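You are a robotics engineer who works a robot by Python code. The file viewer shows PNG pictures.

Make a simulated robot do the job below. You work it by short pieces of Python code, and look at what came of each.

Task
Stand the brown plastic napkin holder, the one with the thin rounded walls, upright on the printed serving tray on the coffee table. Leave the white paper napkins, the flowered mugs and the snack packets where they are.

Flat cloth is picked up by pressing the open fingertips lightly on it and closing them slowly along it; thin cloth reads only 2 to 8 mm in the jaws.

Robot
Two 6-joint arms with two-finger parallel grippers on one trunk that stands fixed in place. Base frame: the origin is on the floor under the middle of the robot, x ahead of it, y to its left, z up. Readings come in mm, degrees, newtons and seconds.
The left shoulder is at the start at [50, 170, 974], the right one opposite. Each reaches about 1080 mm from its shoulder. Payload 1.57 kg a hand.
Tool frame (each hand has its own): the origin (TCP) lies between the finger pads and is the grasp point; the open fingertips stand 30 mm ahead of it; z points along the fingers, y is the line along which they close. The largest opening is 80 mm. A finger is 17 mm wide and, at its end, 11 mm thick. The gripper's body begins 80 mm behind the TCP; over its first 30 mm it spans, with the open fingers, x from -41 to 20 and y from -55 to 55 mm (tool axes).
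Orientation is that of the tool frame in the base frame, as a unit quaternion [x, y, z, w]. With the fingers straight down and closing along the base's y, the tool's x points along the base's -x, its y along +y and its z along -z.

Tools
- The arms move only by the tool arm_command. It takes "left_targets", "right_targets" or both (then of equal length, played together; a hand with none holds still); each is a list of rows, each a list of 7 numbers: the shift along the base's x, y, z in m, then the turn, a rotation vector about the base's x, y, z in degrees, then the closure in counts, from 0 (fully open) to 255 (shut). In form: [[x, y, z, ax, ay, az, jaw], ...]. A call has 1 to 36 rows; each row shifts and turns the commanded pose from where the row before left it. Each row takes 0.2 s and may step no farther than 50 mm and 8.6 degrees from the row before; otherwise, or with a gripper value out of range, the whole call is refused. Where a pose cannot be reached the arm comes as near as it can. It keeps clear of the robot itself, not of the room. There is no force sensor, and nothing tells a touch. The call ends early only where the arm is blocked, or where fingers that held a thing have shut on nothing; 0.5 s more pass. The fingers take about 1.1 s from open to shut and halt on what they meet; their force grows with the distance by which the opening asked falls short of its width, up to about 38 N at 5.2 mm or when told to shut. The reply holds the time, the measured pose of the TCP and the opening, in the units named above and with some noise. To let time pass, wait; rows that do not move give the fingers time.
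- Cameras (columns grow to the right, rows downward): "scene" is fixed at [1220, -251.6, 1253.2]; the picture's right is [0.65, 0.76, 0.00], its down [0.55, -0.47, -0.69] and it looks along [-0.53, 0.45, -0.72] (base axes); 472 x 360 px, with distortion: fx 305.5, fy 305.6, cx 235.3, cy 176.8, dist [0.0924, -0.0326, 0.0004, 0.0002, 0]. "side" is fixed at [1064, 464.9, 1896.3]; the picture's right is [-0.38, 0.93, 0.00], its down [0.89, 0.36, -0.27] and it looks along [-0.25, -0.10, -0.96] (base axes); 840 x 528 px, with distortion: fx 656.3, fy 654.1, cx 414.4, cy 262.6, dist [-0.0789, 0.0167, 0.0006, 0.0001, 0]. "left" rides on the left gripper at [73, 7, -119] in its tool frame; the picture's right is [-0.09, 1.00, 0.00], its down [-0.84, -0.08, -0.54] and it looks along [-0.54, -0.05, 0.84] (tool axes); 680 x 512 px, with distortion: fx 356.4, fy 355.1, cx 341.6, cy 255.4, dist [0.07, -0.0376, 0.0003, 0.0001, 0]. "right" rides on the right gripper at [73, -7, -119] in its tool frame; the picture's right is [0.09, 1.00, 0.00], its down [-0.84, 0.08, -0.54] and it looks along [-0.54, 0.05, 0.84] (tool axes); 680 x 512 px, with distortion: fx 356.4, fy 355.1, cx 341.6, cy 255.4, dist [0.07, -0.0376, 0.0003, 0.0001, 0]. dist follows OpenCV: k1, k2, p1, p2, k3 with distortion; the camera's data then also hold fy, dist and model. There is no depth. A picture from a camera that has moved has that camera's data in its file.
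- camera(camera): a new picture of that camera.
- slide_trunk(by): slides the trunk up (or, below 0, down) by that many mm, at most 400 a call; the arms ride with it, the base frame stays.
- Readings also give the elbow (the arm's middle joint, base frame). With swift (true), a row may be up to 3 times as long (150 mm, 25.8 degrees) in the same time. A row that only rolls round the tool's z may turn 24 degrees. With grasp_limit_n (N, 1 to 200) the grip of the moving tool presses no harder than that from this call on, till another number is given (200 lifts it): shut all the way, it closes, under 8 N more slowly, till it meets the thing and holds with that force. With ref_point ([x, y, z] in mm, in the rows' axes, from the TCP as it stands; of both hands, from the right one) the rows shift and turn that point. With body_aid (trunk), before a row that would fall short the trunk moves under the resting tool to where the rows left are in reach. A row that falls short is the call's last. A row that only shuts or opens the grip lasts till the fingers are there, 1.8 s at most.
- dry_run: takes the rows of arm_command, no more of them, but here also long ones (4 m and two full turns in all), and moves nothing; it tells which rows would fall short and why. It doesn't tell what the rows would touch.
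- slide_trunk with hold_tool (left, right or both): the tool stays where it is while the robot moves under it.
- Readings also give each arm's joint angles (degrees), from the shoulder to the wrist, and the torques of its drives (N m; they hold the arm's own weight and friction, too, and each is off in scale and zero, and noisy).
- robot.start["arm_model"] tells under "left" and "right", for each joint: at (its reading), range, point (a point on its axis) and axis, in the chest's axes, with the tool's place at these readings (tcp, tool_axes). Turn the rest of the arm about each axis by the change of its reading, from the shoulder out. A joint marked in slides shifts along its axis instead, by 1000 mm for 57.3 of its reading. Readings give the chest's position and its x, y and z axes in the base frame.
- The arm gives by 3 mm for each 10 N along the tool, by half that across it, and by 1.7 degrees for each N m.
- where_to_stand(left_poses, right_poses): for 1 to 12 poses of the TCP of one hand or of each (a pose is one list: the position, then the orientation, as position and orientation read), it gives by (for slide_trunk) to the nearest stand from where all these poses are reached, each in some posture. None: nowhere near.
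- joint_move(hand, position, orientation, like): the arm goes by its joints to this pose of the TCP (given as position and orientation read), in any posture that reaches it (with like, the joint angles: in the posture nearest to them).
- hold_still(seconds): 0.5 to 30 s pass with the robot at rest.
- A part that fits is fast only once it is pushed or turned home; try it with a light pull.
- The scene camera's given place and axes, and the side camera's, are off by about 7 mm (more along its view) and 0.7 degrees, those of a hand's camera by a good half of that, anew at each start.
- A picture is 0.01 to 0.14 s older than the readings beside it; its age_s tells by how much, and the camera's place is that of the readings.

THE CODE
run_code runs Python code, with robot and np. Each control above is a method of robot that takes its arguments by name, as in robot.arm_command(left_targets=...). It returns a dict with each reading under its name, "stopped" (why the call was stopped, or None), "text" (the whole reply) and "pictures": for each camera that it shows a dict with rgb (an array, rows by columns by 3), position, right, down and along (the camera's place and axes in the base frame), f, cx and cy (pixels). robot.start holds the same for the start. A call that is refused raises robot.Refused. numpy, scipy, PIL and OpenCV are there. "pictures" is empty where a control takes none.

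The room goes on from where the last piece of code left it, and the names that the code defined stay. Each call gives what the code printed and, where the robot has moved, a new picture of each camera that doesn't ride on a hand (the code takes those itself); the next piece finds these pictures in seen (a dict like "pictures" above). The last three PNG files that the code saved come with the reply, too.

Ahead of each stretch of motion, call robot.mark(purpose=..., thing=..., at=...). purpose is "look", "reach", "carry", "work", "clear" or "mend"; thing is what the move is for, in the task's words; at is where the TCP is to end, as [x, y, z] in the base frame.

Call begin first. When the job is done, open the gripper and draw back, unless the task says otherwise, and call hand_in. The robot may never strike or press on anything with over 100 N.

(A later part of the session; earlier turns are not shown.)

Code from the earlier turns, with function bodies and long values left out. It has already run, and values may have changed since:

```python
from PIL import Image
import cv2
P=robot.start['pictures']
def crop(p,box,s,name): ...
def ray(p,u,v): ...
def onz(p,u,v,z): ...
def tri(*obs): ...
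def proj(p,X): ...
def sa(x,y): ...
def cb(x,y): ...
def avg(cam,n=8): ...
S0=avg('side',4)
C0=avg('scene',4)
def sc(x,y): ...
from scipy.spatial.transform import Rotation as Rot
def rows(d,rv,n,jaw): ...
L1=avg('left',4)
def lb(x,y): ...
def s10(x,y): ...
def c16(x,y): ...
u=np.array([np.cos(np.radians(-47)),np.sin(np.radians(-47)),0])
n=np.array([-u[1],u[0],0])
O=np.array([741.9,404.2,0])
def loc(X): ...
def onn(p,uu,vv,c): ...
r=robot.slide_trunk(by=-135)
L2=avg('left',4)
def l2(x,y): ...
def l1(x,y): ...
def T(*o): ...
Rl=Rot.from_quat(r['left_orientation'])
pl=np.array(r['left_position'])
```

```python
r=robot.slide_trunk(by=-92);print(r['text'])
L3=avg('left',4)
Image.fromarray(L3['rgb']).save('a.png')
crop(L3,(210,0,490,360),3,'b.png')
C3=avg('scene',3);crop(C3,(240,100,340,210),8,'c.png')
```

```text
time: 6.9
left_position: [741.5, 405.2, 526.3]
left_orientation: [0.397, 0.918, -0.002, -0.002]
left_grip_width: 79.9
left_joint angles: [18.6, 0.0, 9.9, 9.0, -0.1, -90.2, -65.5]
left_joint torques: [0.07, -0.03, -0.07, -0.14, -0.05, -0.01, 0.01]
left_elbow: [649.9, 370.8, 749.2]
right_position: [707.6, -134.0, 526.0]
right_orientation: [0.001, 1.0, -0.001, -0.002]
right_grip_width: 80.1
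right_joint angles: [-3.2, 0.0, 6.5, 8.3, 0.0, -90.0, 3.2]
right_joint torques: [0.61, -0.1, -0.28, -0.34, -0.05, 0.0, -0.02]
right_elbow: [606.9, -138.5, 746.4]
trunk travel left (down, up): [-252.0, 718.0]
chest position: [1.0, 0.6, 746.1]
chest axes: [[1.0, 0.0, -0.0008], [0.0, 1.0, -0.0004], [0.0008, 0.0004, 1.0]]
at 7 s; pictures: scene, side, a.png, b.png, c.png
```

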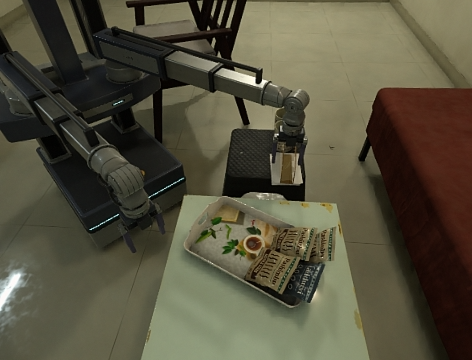

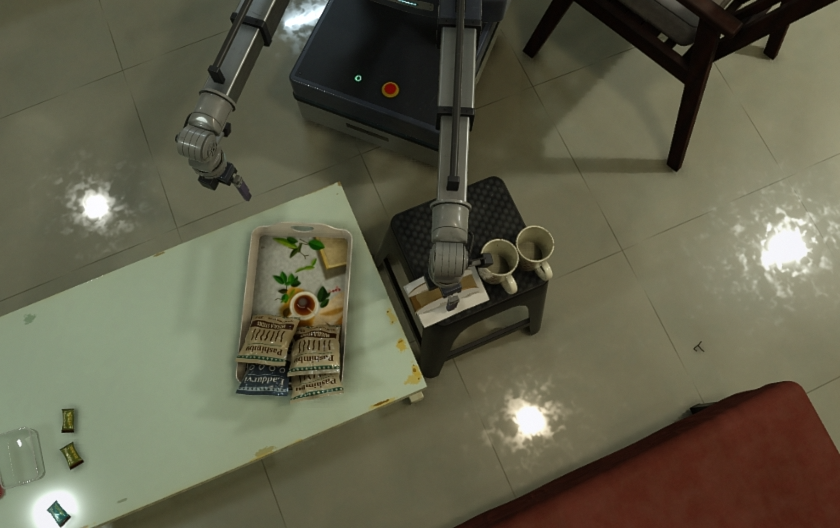

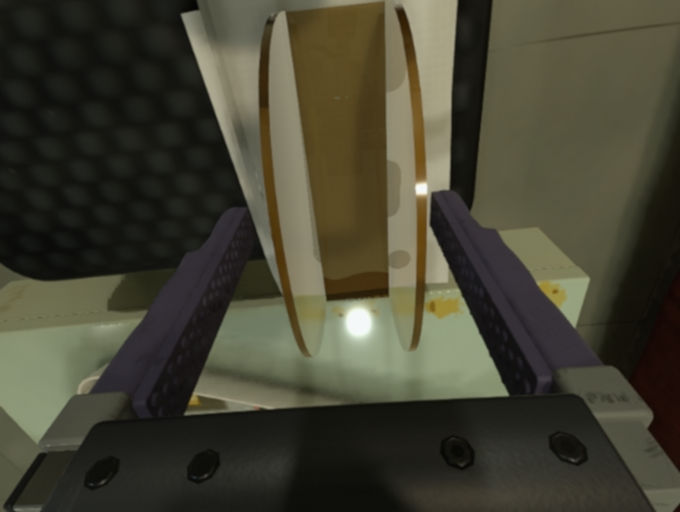

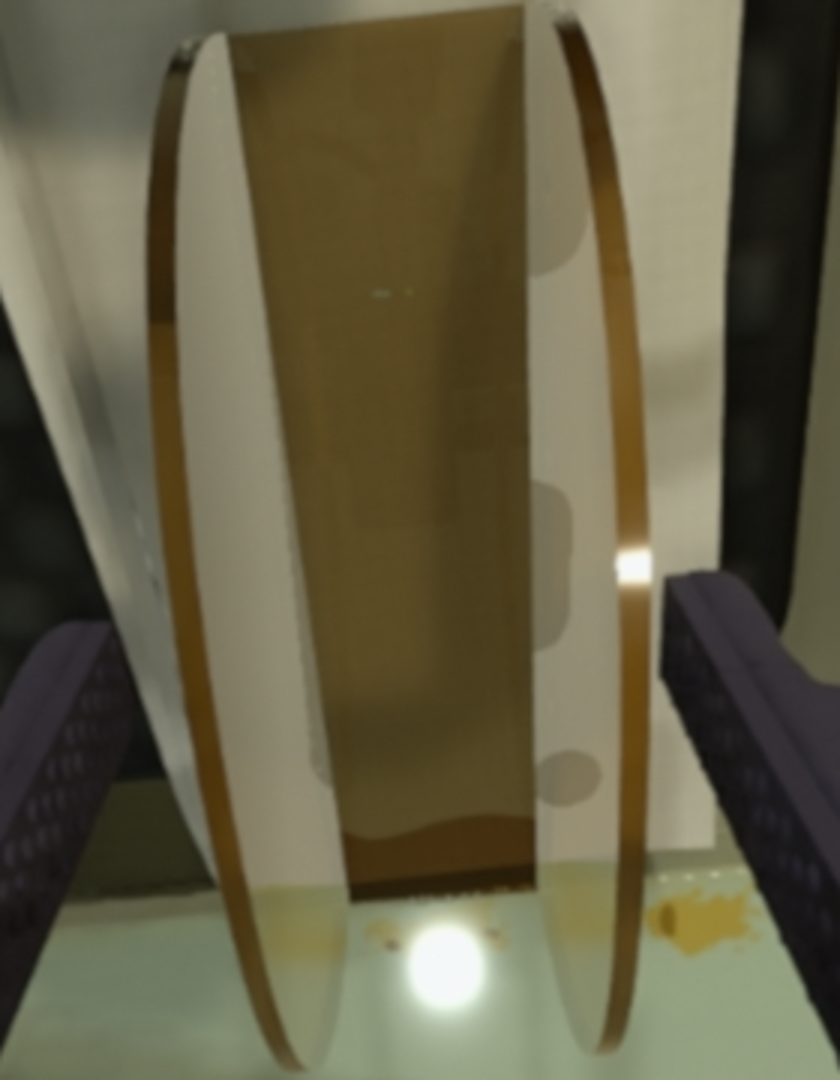

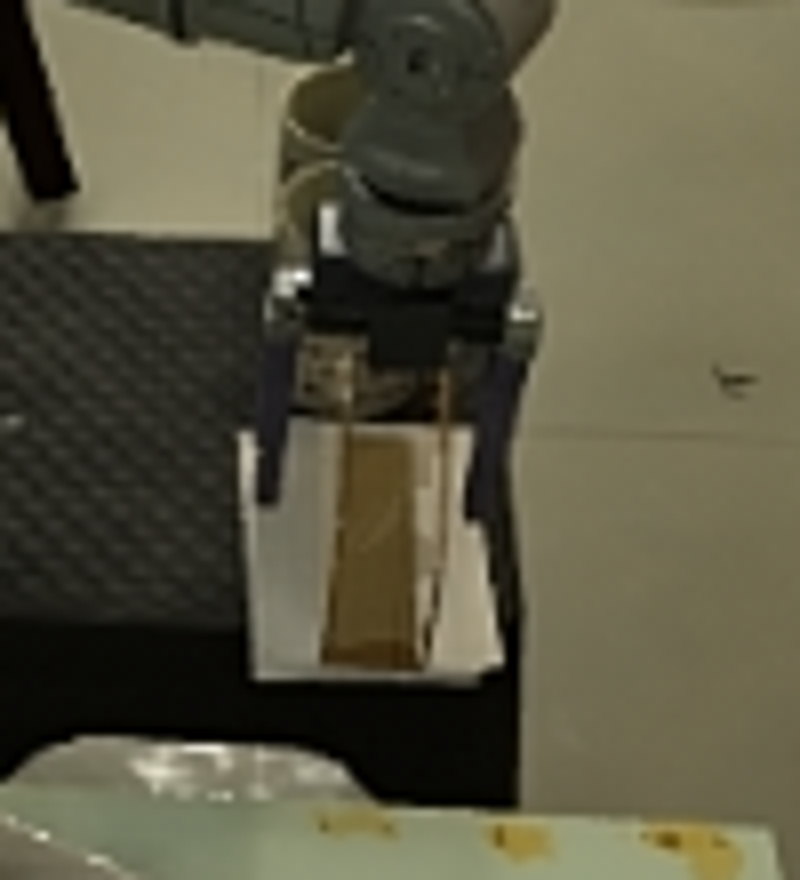

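```python
def l3(x,y): return (L3,210+(x+.5)/3-.5,(y+.5)/3-.5)
print('far-left',T(l3(350,903),l2(283,925),l1(262,1061)))
print('far-right',T(l3(537,890),l2(467,914),l1(464,1043)))
print('napkin c',T(l3(714,847),l2(645,868),lb(696,626)))
print('stain',T(l3(392,945),l2(324,1024),lb(406,817)),T(l3(492,933),l2(428,1011),lb(505,802)))
d=(n*2.5-u*2.0)/1000
r=robot.arm_command(left_targets=[[d[0],d[1],0,0,0,0,50],[0,0,0,0,0,0,255],[0,0,0,0,0,0,255]],grasp_limit_n=10);print(r['text'])
rg=r
L4=avg('left',3)
Image.fromarray(L4['rgb']).save('a.png')
```

```text
far-left (array([ 72.4, -17.6, 467.9]), [1.0, 0.8, 1.0])
far-right (array([ 72. ,  21.8, 468.7]), [1.0, 0.3, 0.9])
napkin c (array([ 65.9,  58.8, 465.8]), [0.6, 0.4, 0.8])
stain (array([128.6, -14.2, 419.7]), [1.0, 0.4, 0.9]) (array([126.3,  13.4, 420.3]), [1.3, 0.2, 1.2])
time: 9.8
left_position: [743.1, 407.3, 525.7]
left_orientation: [0.397, 0.918, -0.002, -0.001]
left_grip_width: 45.8
left_joint angles: [18.9, 0.0, 10.0, 9.1, 0.1, -90.2, -65.7]
left_joint torques: [-0.09, -0.05, -0.32, -0.31, 0.0, -0.02, 0.0]
left_elbow: [650.0, 379.8, 747.7]
right_position: [706.3, -134.3, 526.5]
right_orientation: [0.001, 1.0, -0.001, -0.002]
right_grip_width: 80.1
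right_joint angles: [-3.1, 0.0, 6.5, 8.3, 0.0, -90.0, 3.1]
right_joint torques: [-0.05, -0.04, 0.32, -0.11, -0.02, 0.0, 0.01]
right_elbow: [606.9, -138.5, 746.4]
left joints allow a turn about the tool's z of: [100.0, -230.0]
trunk travel left (down, up): [-252.0, 718.0]
chest position: [0.9, 0.6, 746.1]
chest axes: [[1.0, 0.0, -0.0007], [0.0, 1.0, -0.0004], [0.0007, 0.0004, 1.0]]
at 10 s; pictures: scene, side, a.png
```

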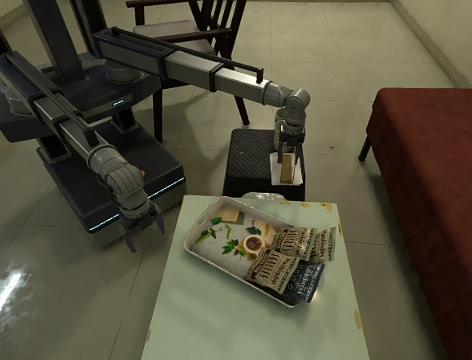

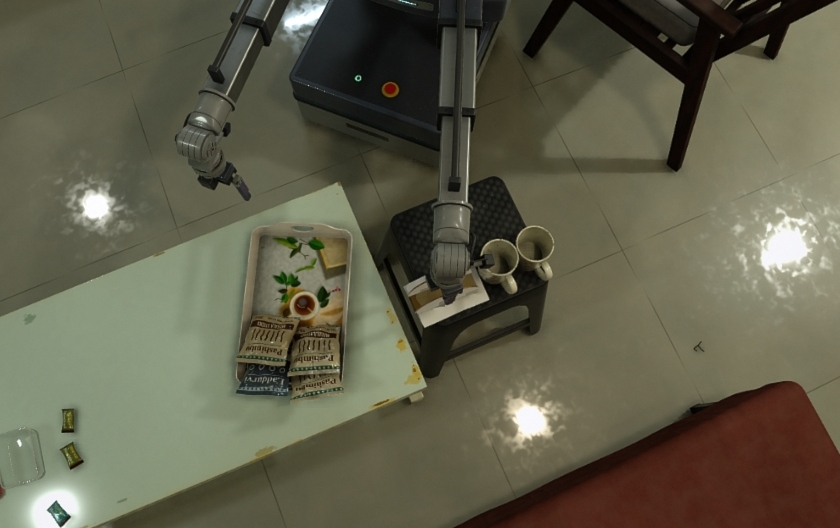

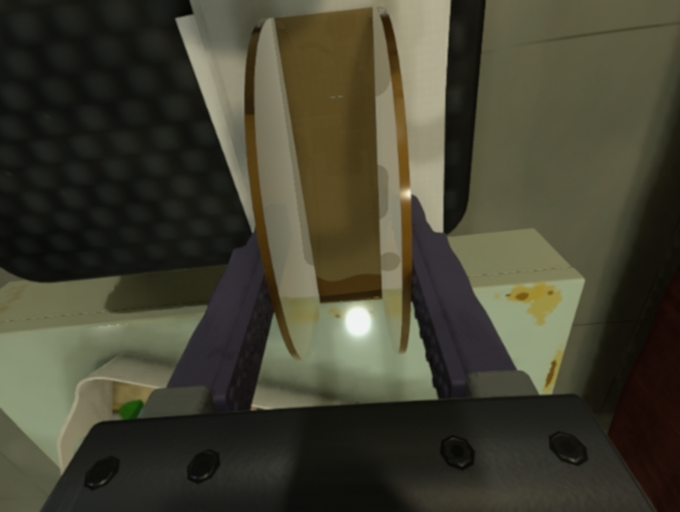

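```python
robot.mark(purpose="carry",thing="brown plastic napkin holder",at=[819,83,490])
r=robot.slide_trunk(by=75);print(r['text'])
L5=avg('left',3)
Image.fromarray(L5['rgb']).save('a.png')
C5=avg('scene',3);crop(C5,(240,90,340,200),8,'b.png')
R5=avg('right',3);Image.fromarray(R5['rgb']).save('c.png')
print('rim',tri(sc(650,135),(P['right'],620,104)),tri(sc(168,122),(P['right'],409,157)))
p=np.array(r['left_position'])
print(robot.dry_run(left_targets=rows([819-p[0],83-p[1],0],[0,0,-23],12,255))['text'])
```

```text
time: 11.2
left_position: [742.5, 406.9, 599.9]
left_orientation: [0.397, 0.918, -0.003, -0.001]
left_grip_width: 45.8
left_joint angles: [18.9, 0.0, 10.0, 9.1, 0.1, -90.2, -65.7]
left_joint torques: [0.37, -0.03, -0.22, -0.26, 0.02, -0.02, -0.01]
left_elbow: [647.4, 376.5, 820.3]
right_position: [708.0, -134.1, 600.6]
right_orientation: [0.001, 1.0, -0.001, -0.002]
right_grip_width: 80.1
right_joint angles: [-3.1, 0.0, 6.5, 8.3, 0.0, -90.0, 3.1]
right_joint torques: [0.31, -0.07, -0.25, 0.13, -0.01, 0.0, 0.01]
right_elbow: [610.5, -138.0, 820.2]
trunk travel left (down, up): [-327.0, 643.0]
chest position: [0.8, 0.8, 821.9]
chest axes: [[1.0, 0.0, -0.0009], [0.0, 1.0, -0.0004], [0.0009, 0.0004, 1.0]]
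rim (array([684.1, 152.2, 467.5]), [3.3, 3.3]) (array([759.7, -54.8, 463.5]), [6.4, 6.4])
every row is in reach
at 11 s; pictures: scene, side, a.png, b.png, c.png
```

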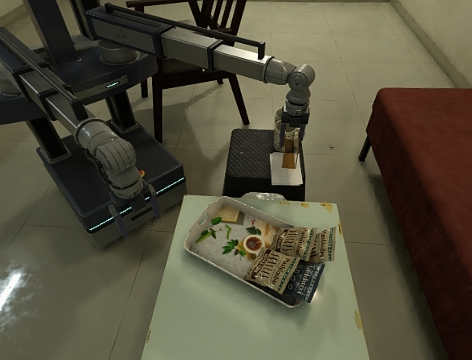

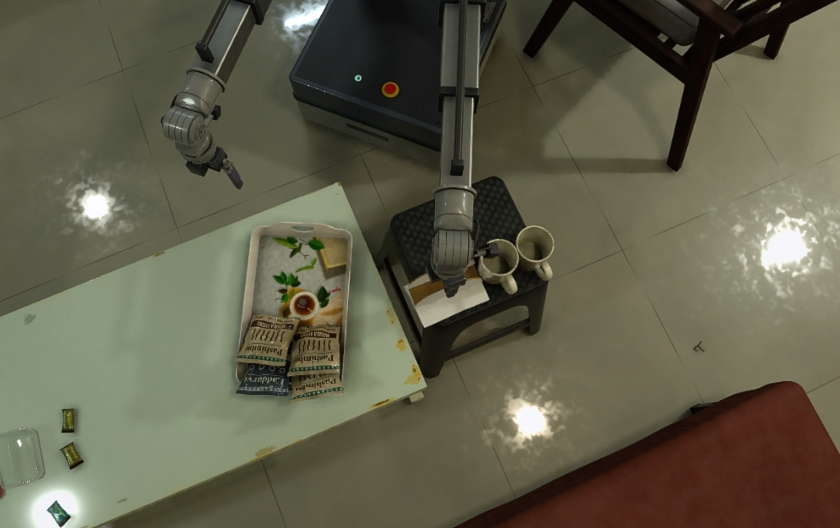

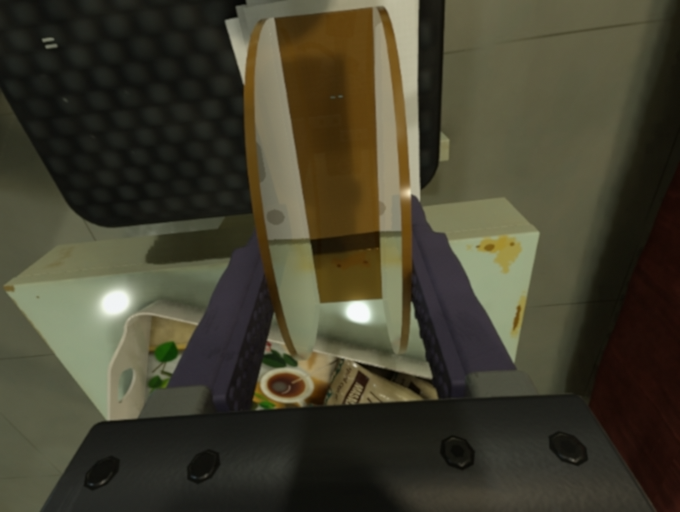

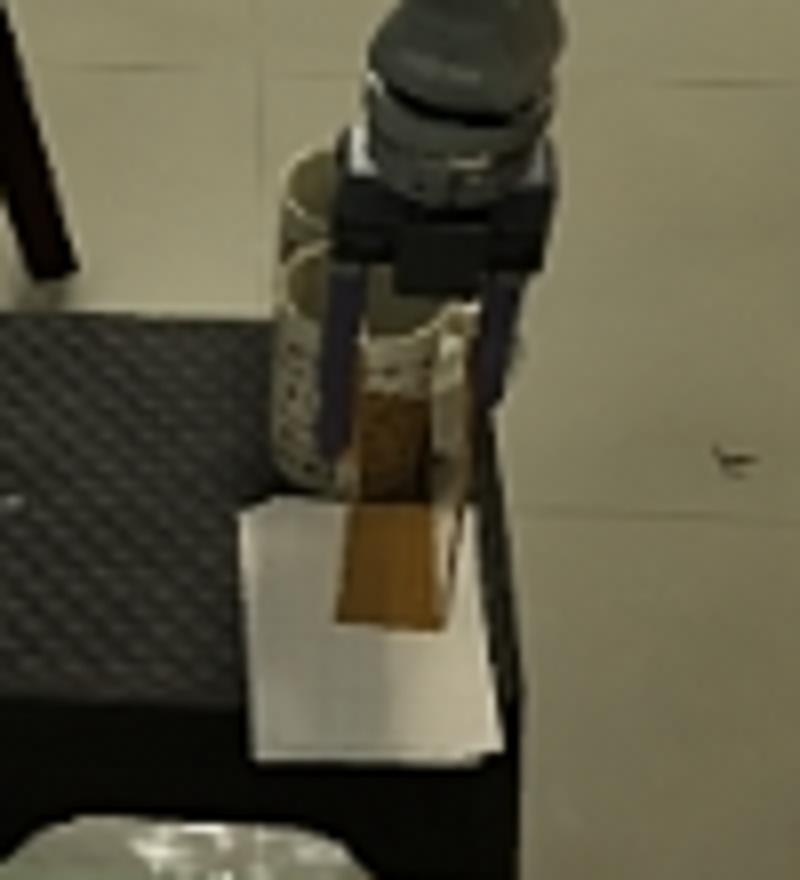

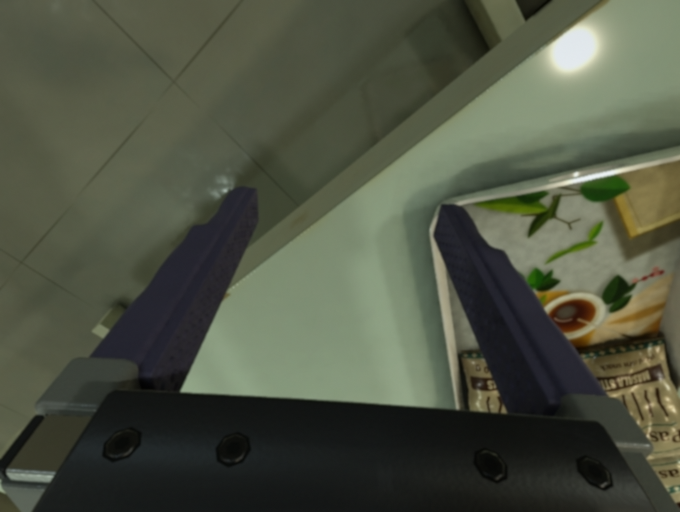

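```python
r=robot.arm_command(left_targets=rows([819-p[0],83-p[1],0],[0,0,-23],13,255));print(r['text'])
r6=r
L6=avg('left',4)
Image.fromarray(L6['rgb']).resize((1360,1024),Image.BICUBIC).save('a.png')
R6=avg('right',4);Image.fromarray(R6['rgb']).resize((1360,1024),Image.BICUBIC).save('b.png')
```

```text
time: 14.2
left_position: [818.0, 83.2, 599.4]
left_orientation: [0.573, 0.819, -0.001, 0.0]
left_grip_width: 45.8
left_joint angles: [-6.5, 0.0, 11.1, 10.3, 0.1, -89.9, -63.5]
left_joint torques: [0.02, -0.06, -0.32, -0.36, 0.08, 0.07, 0.01]
left_elbow: [716.2, 94.3, 821.9]
right_position: [708.1, -134.4, 600.5]
right_orientation: [0.001, 1.0, 0.0, -0.002]
right_grip_width: 80.1
right_joint angles: [-3.1, 0.0, 6.5, 8.3, 0.0, -90.0, 3.1]
right_joint torques: [-0.01, -0.05, -0.26, -0.02, -0.02, 0.0, 0.02]
right_elbow: [610.5, -138.0, 820.2]
left joints allow a turn about the tool's z of: [100.0, -230.0]
trunk travel left (down, up): [-327.0, 643.0]
chest position: [0.8, 0.4, 821.9]
chest axes: [[1.0, 0.0, -0.0009], [0.0, 1.0, 0.0001], [0.0009, -0.0001, 1.0]]
at 14 s; pictures: scene, side, a.png, b.png
```

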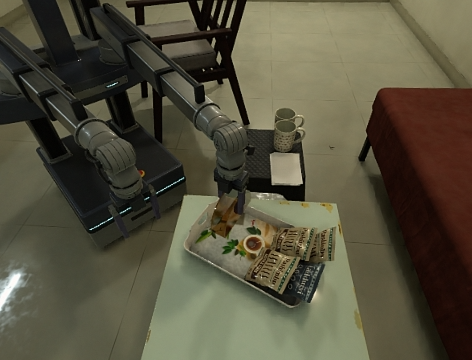

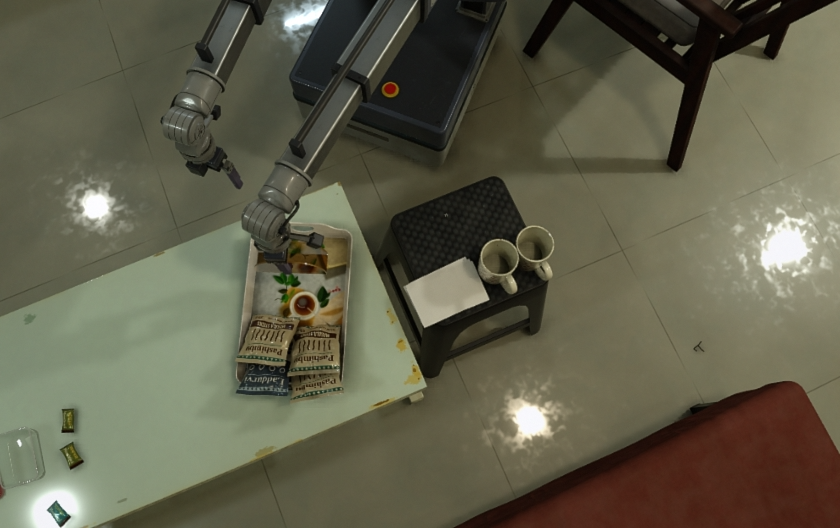

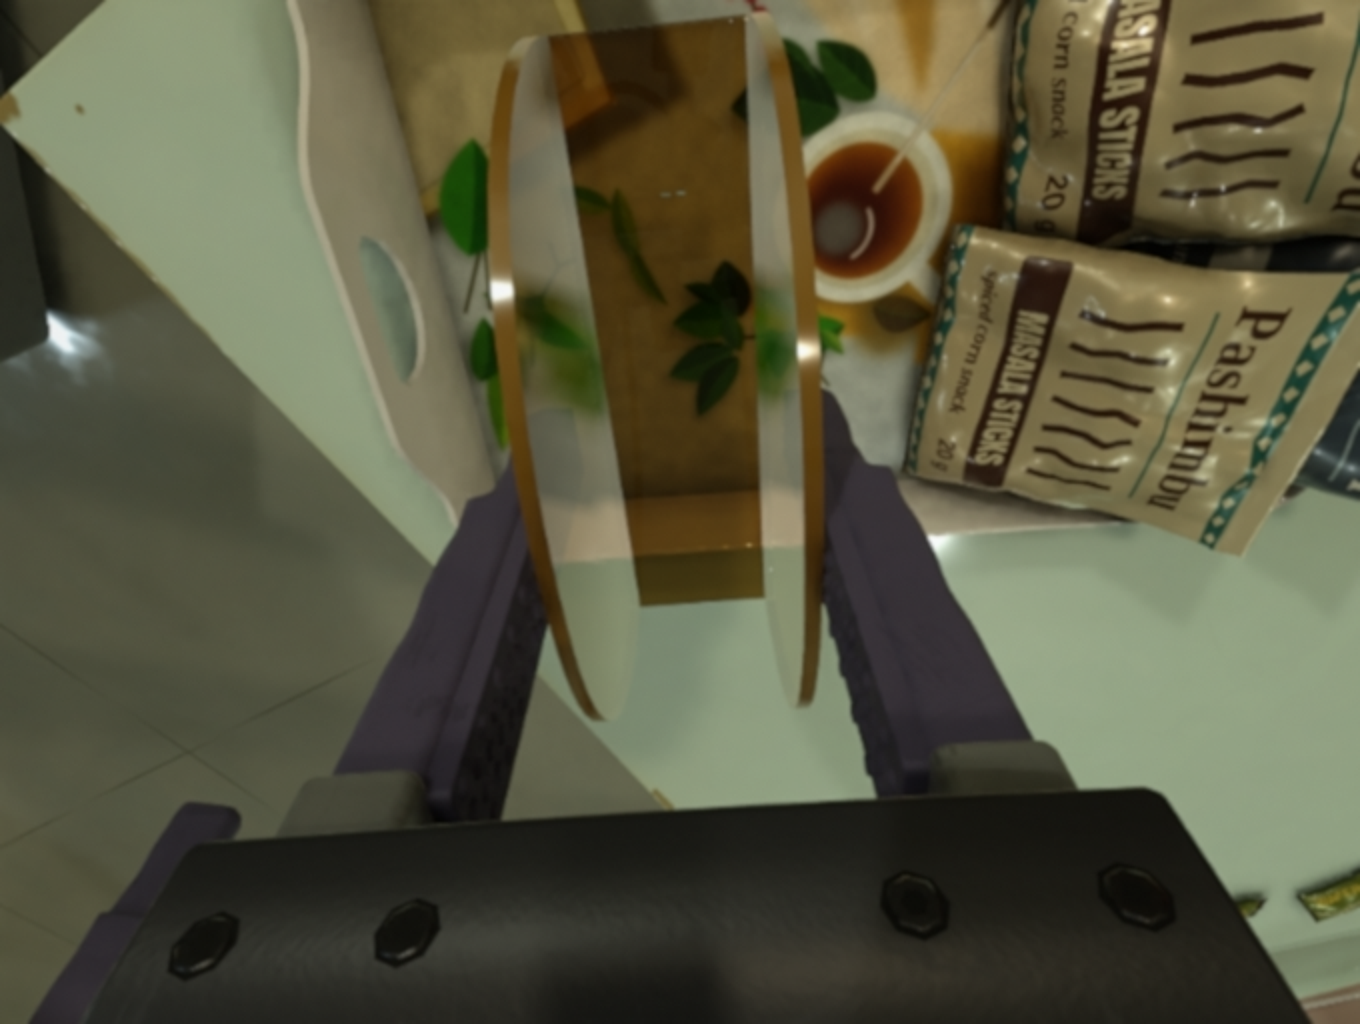

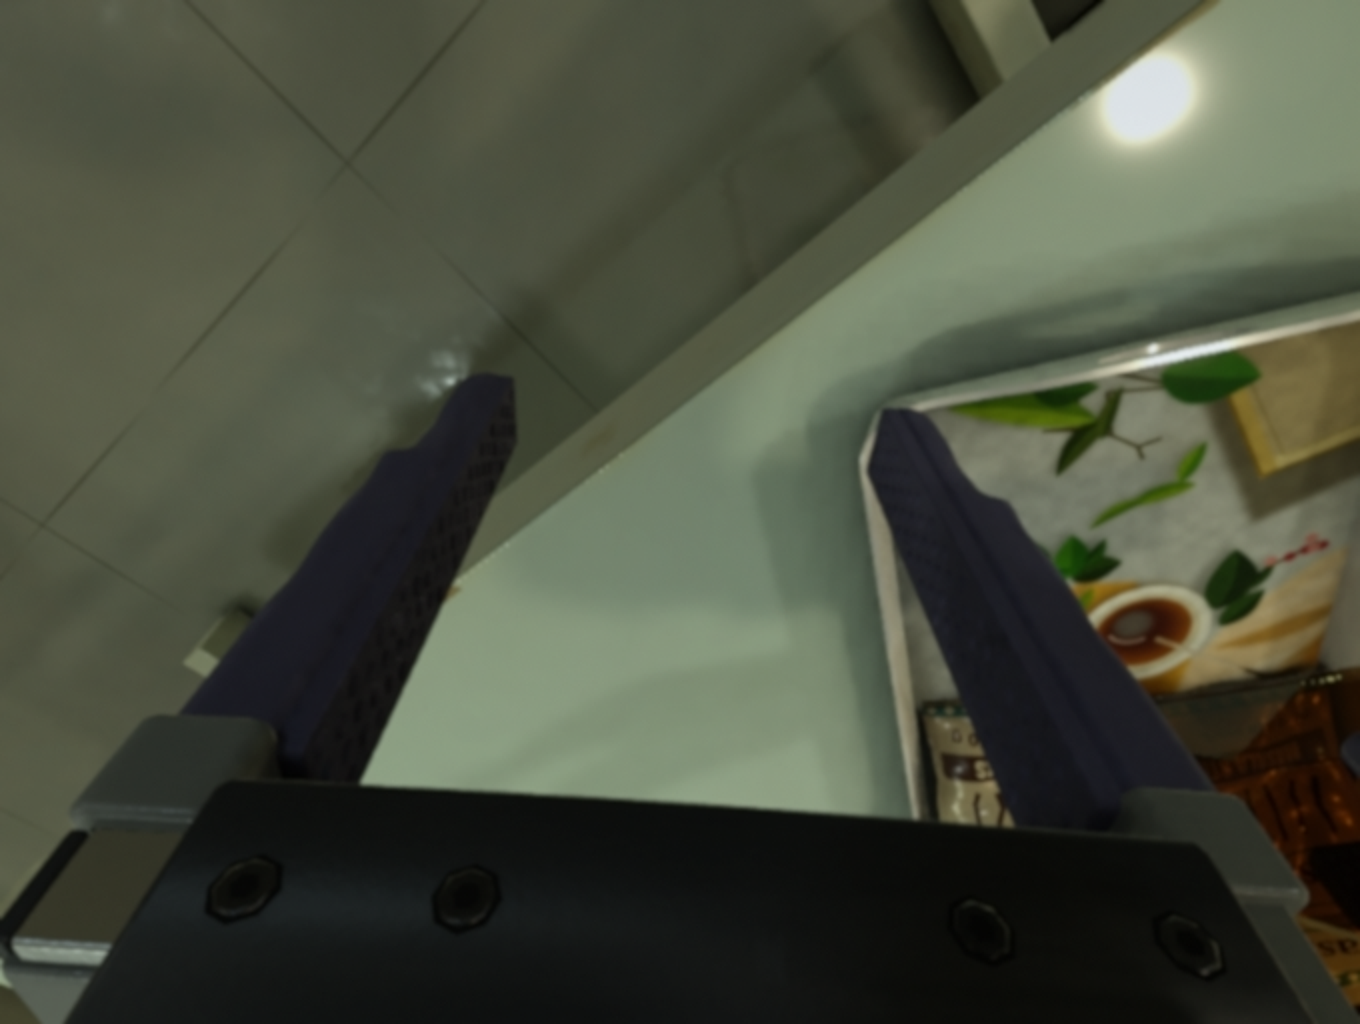

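```python
def ortho(p,z,x0=660,y0=-90,W=340,H=340,s=2):
    xs=x0+np.arange(H*s)/s; ys=y0+np.arange(W*s)/s
    X,Y=np.meshgrid(xs,ys,indexing='ij')
    uv=proj(p,np.stack([X.ravel(),Y.ravel(),np.full(X.size,z)],1)).reshape(H*s,W*s,2).astype(np.float32)
    return cv2.remap(p['rgb'],uv[...,0],uv[...,1],cv2.INTER_CUBIC)
views={'L6':L6,'L1':L1,'L2':L2,'L5':L5,'R6':R6,'R0':P['right'],'S':S0,'C':C0}
OR={k:ortho(v,430) for k,v in views.items()}
ims=list(OR.values())
Image.fromarray(np.vstack([np.hstack(ims[:4]),np.hstack(ims[4:])])).resize((1800,900)).save('a.png')
def h2(p,x,y): return (p,(x+.5)/2-.5,(y+.5)/2-.5)
print(tri(h2(L6,838,230),h2(R6,1132,623)))
print(tri(h2(L6,665,303),h2(R6,1091,526)))
print(tri(h2(L6,612,101),h2(R6,1263,477)))
print(tri(h2(L6,79,108),(L2,49,286),(L5,38,297)))
for z in (464,468,472):
    print(z,[loc(onz(*l3(*xy),z)) for xy in [(350,903),(537,890),(228,36),(524,5)]])
```

```text
(array([868.8, 115. , 432.1]), [1.8, 1.8])
(array([812.4,  71.7, 430.2]), [1.7, 1.7])
(array([778.1, 134.5, 432.3]), [2.0, 2.0])
(array([597.3,  81.4, 425.1]), [2.4, 1.2, 1.4])
464 [array([ 76.2, -17.2, 464. ]), array([ 75.9,  23.2, 464. ]), array([-78.3, -16.7, 464. ]), array([-78.2,  23.6, 464. ])]
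468 [array([ 72.9, -16.7, 468. ]), array([ 72.6,  22.9, 468. ]), array([-78.2, -16.1, 468. ]), array([-78. ,  23.2, 468. ])]
472 [array([ 69.6, -16.1, 472. ]), array([ 69.3,  22.5, 472. ]), array([-78. , -15.6, 472. ]), array([-77.9,  22.8, 472. ])]
at 14 s; pictures: a.png
```

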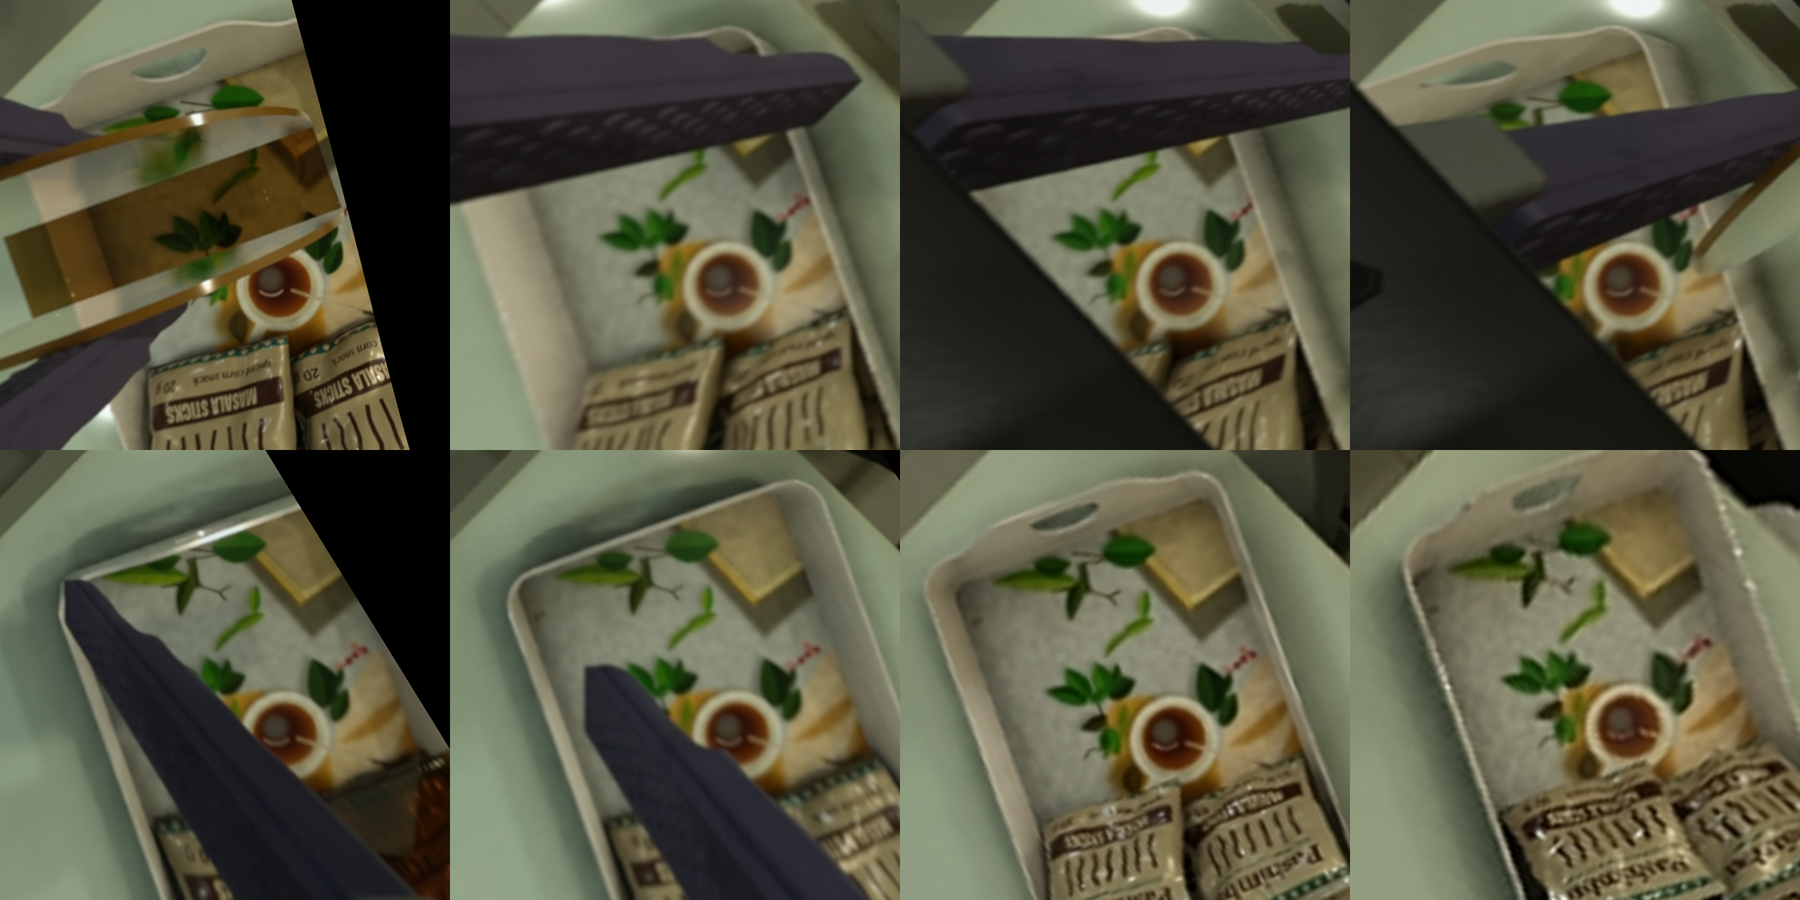

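```python
u2=np.array([np.cos(np.radians(-70)),np.sin(np.radians(-70)),0]);n2=np.array([-u2[1],u2[0],0]);O2=np.array([818,83.2,0])
def loc2(X): X=np.array(X)-O2; return np.round([X@u2,X@n2,X[2]],1)
far=loc2(onz(*h2(L6,690,493),430)); near=loc2(onz(P['right'],587,195,430)); pk=loc2(onz(*h2(L6,905,470),440)); end=loc2(onz(*h2(L6,428,215),430))
print(far,near,pk,end)
assert far[0]>88 and near[0]<-88 and pk[1]>65
r=robot.slide_trunk(by=-98);print(r['text'])
r7=r
L7=avg('left',4)
Image.fromarray(L7['rgb']).resize((1360,1024),Image.BICUBIC).save('a.png')
R7=avg('right',4);crop(R7,(440,200,680,440),4,'b.png')
```

```text
[100.7  -6.  430. ] [-113.4   17.   430. ] [ 91.7  90.6 440. ] [-30.  -92.8 430. ]
time: 15.9
left_position: [818.9, 82.7, 501.5]
left_orientation: [0.573, 0.819, -0.001, 0.0]
left_grip_width: 45.8
left_joint angles: [-6.5, 0.0, 11.1, 10.3, 0.1, -89.9, -63.5]
left_joint torques: [0.35, -0.05, -0.14, -0.18, 0.0, 0.01, -0.01]
left_elbow: [717.7, 92.7, 723.0]
right_position: [708.9, -134.0, 503.4]
right_orientation: [0.001, 1.0, 0.0, -0.002]
right_grip_width: 80.1
right_joint angles: [-3.2, 0.0, 6.5, 8.3, 0.0, -90.0, 3.1]
right_joint torques: [0.22, -0.06, -0.12, -0.25, -0.02, 0.0, 0.01]
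right_elbow: [605.8, -140.0, 722.7]
trunk travel left (down, up): [-229.0, 741.0]
chest position: [1.2, -0.1, 722.8]
chest axes: [[1.0, 0.0, -0.0009], [0.0, 1.0, 0.0001], [0.0009, -0.0001, 1.0]]
at 16 s; pictures: scene, side, a.png, b.png
```

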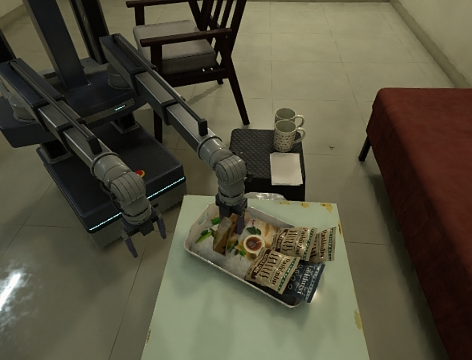

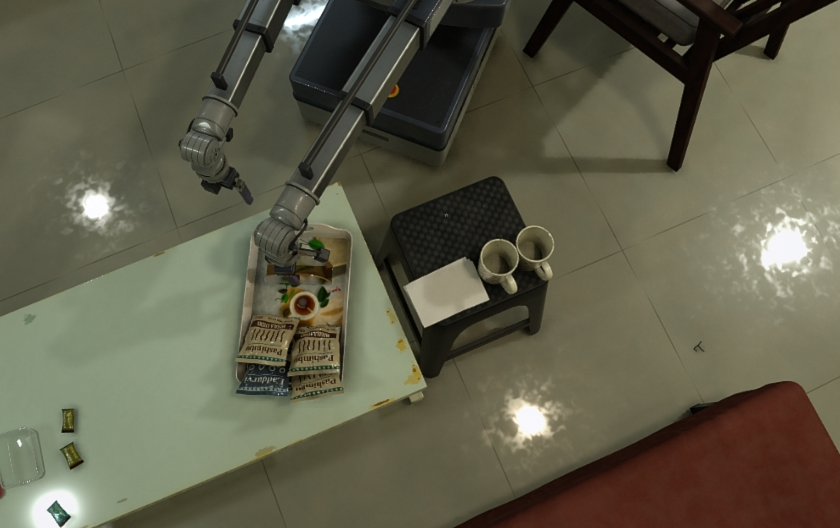

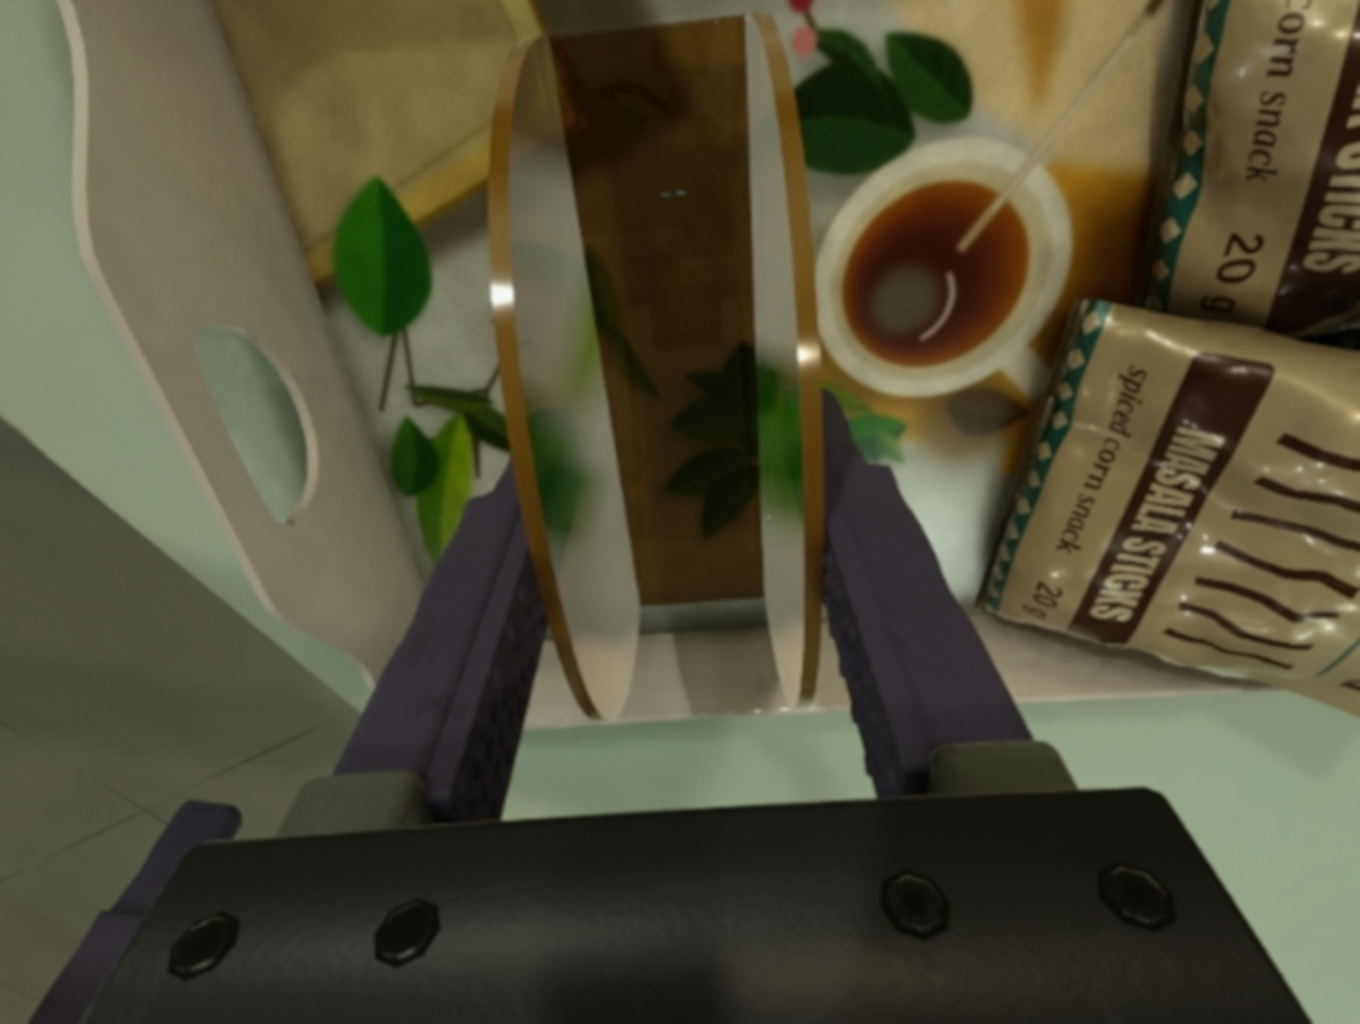

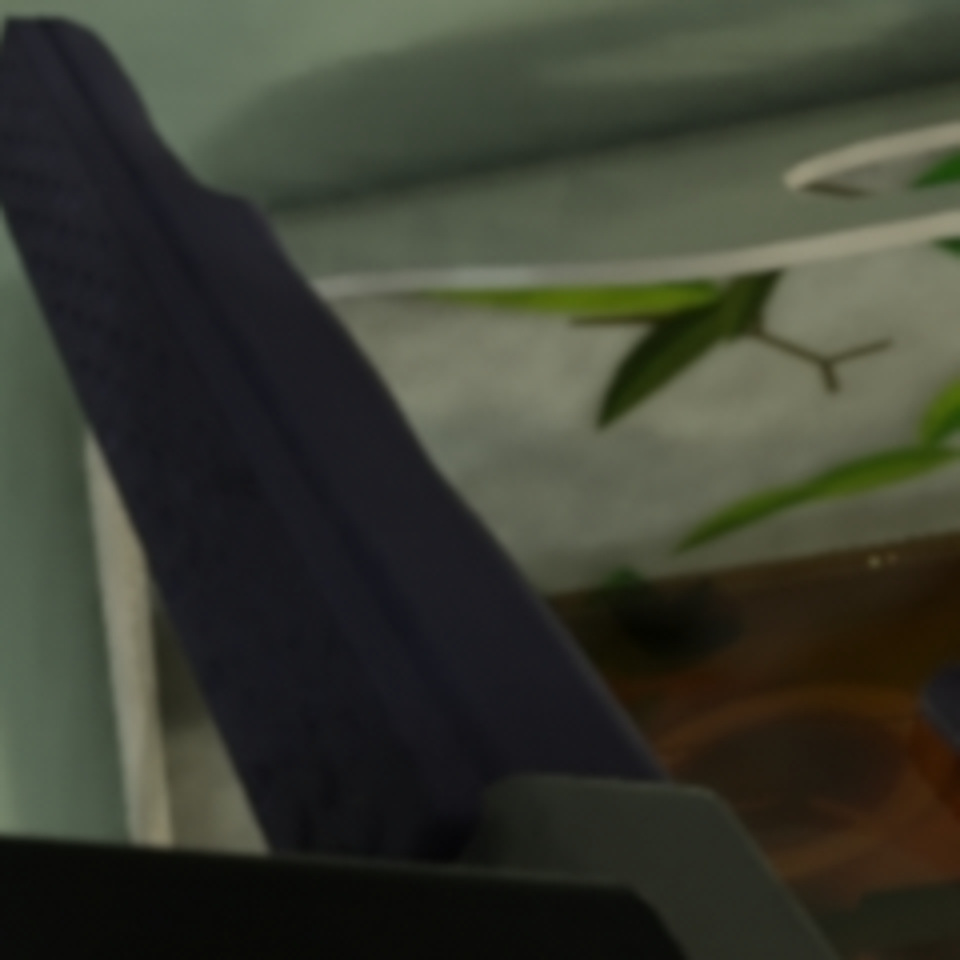

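```python
prs=[((472,139),(376,176)),((877,191),(961,248)),((818,41),(887,33)),((466,311),(382,409)),((852,258),(921,339)),((699,416),(707,539)),((928,314),(1029,411))]
for a,b in prs: print(tri(h2(L6,*a),h2(L7,*b)))
# by scale only
for z in (424,427,430,433):
    A=np.array([onz(*h2(L6,*a),z)[:2] for a,b in prs]);B=np.array([onz(*h2(L7,*b),z)[:2] for a,b in prs])
    print(z,np.linalg.norm(A-A.mean(0))/np.linalg.norm(B-B.mean(0)),(A-B).mean(0))
print(L3['position'],L4['position'],L6['position'],L7['position'])
for z in (441,444,447):
    print(z,[loc2(onz(*h2(L7,*xy),z)) for xy in [(640,606),(763,597),(549,37),(745,16)]])
```

```text
(array([731.6, 107.3, 418.5]), [0.0, 0.0])
(array([882. , 129.4, 422.5]), [0.2, 0.2])
(array([842.7, 167.3, 429. ]), [0.1, 0.1])
(array([736.1,  44.6, 424. ]), [0.3, 0.3])
(array([881.6, 104.9, 424.8]), [0.2, 0.2])
(array([841.3,  25. , 427. ]), [0.6, 0.6])
(array([918.6,  93.2, 429.3]), [0.8, 0.8])
424 0.997014752309894 [-0.67999674 -0.23226814]
427 1.002163848542057 [-0.50202351 -0.5268036 ]
430 1.0074752914762324 [-0.32405027 -0.82133905]
433 1.0129568820751438 [-0.14607704 -1.1158745 ]
[697.4 461.9 643.6] [696.5 465.3 644.8] [799.4 155.1 718.2] [799.9 154.8 620.3]
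441 [array([ 77.6, -20.9, 441. ]), array([ 77.5,  19.3, 441. ]), array([-76.7, -20. , 441. ]), array([-76.5,  20.3, 441. ])]
444 [array([ 75.1, -20.4, 444. ]), array([ 75. ,  19.1, 444. ]), array([-76.7, -19.5, 444. ]), array([-76.5,  20.1, 444. ])]
447 [array([ 72.6, -20. , 447. ]), array([ 72.5,  18.9, 447. ]), array([-76.6, -19.1, 447. ]), array([-76.4,  19.9, 447. ])]
at 16 s; pictures: none, as the robot has not moved
```

```python
r=robot.slide_trunk(by=-15);print(r['text'])
r8=r
L8=avg('left',4)
Image.fromarray(L8['rgb']).resize((1360,1024),Image.BICUBIC).save('a.png')
R8=avg('right',4);crop(R8,(440,200,680,440),4,'b.png')
print(L8['position'],R7['position'],R8['position'])
```

```text
time: 16.7
left_position: [818.4, 82.8, 487.5]
left_orientation: [0.573, 0.819, -0.001, 0.0]
left_grip_width: 45.8
left_joint angles: [-6.5, 0.0, 11.1, 10.3, 0.1, -89.9, -63.5]
left_joint torques: [-0.2, -0.02, 0.24, -0.22, -0.01, 0.0, 0.01]
left_elbow: [720.2, 95.6, 706.7]
right_position: [706.8, -133.9, 487.5]
right_orientation: [0.001, 1.0, -0.001, -0.002]
right_grip_width: 80.1
right_joint angles: [-3.1, 0.0, 6.5, 8.3, -0.1, -90.0, 3.1]
right_joint torques: [0.27, -0.05, -0.15, 0.21, -0.02, -0.01, 0.0]
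right_elbow: [605.4, -137.5, 705.6]
trunk travel left (down, up): [-214.0, 756.0]
chest position: [-0.6, 0.0, 707.7]
chest axes: [[1.0, 0.0, -0.0009], [0.0, 1.0, 0.0001], [0.0009, -0.0001, 1.0]]
[798.6 153.3 605.6] [ 635.5 -139.6  622.5] [ 634.  -141.4  606.4]
at 17 s; pictures: scene, side, a.png, b.png
```

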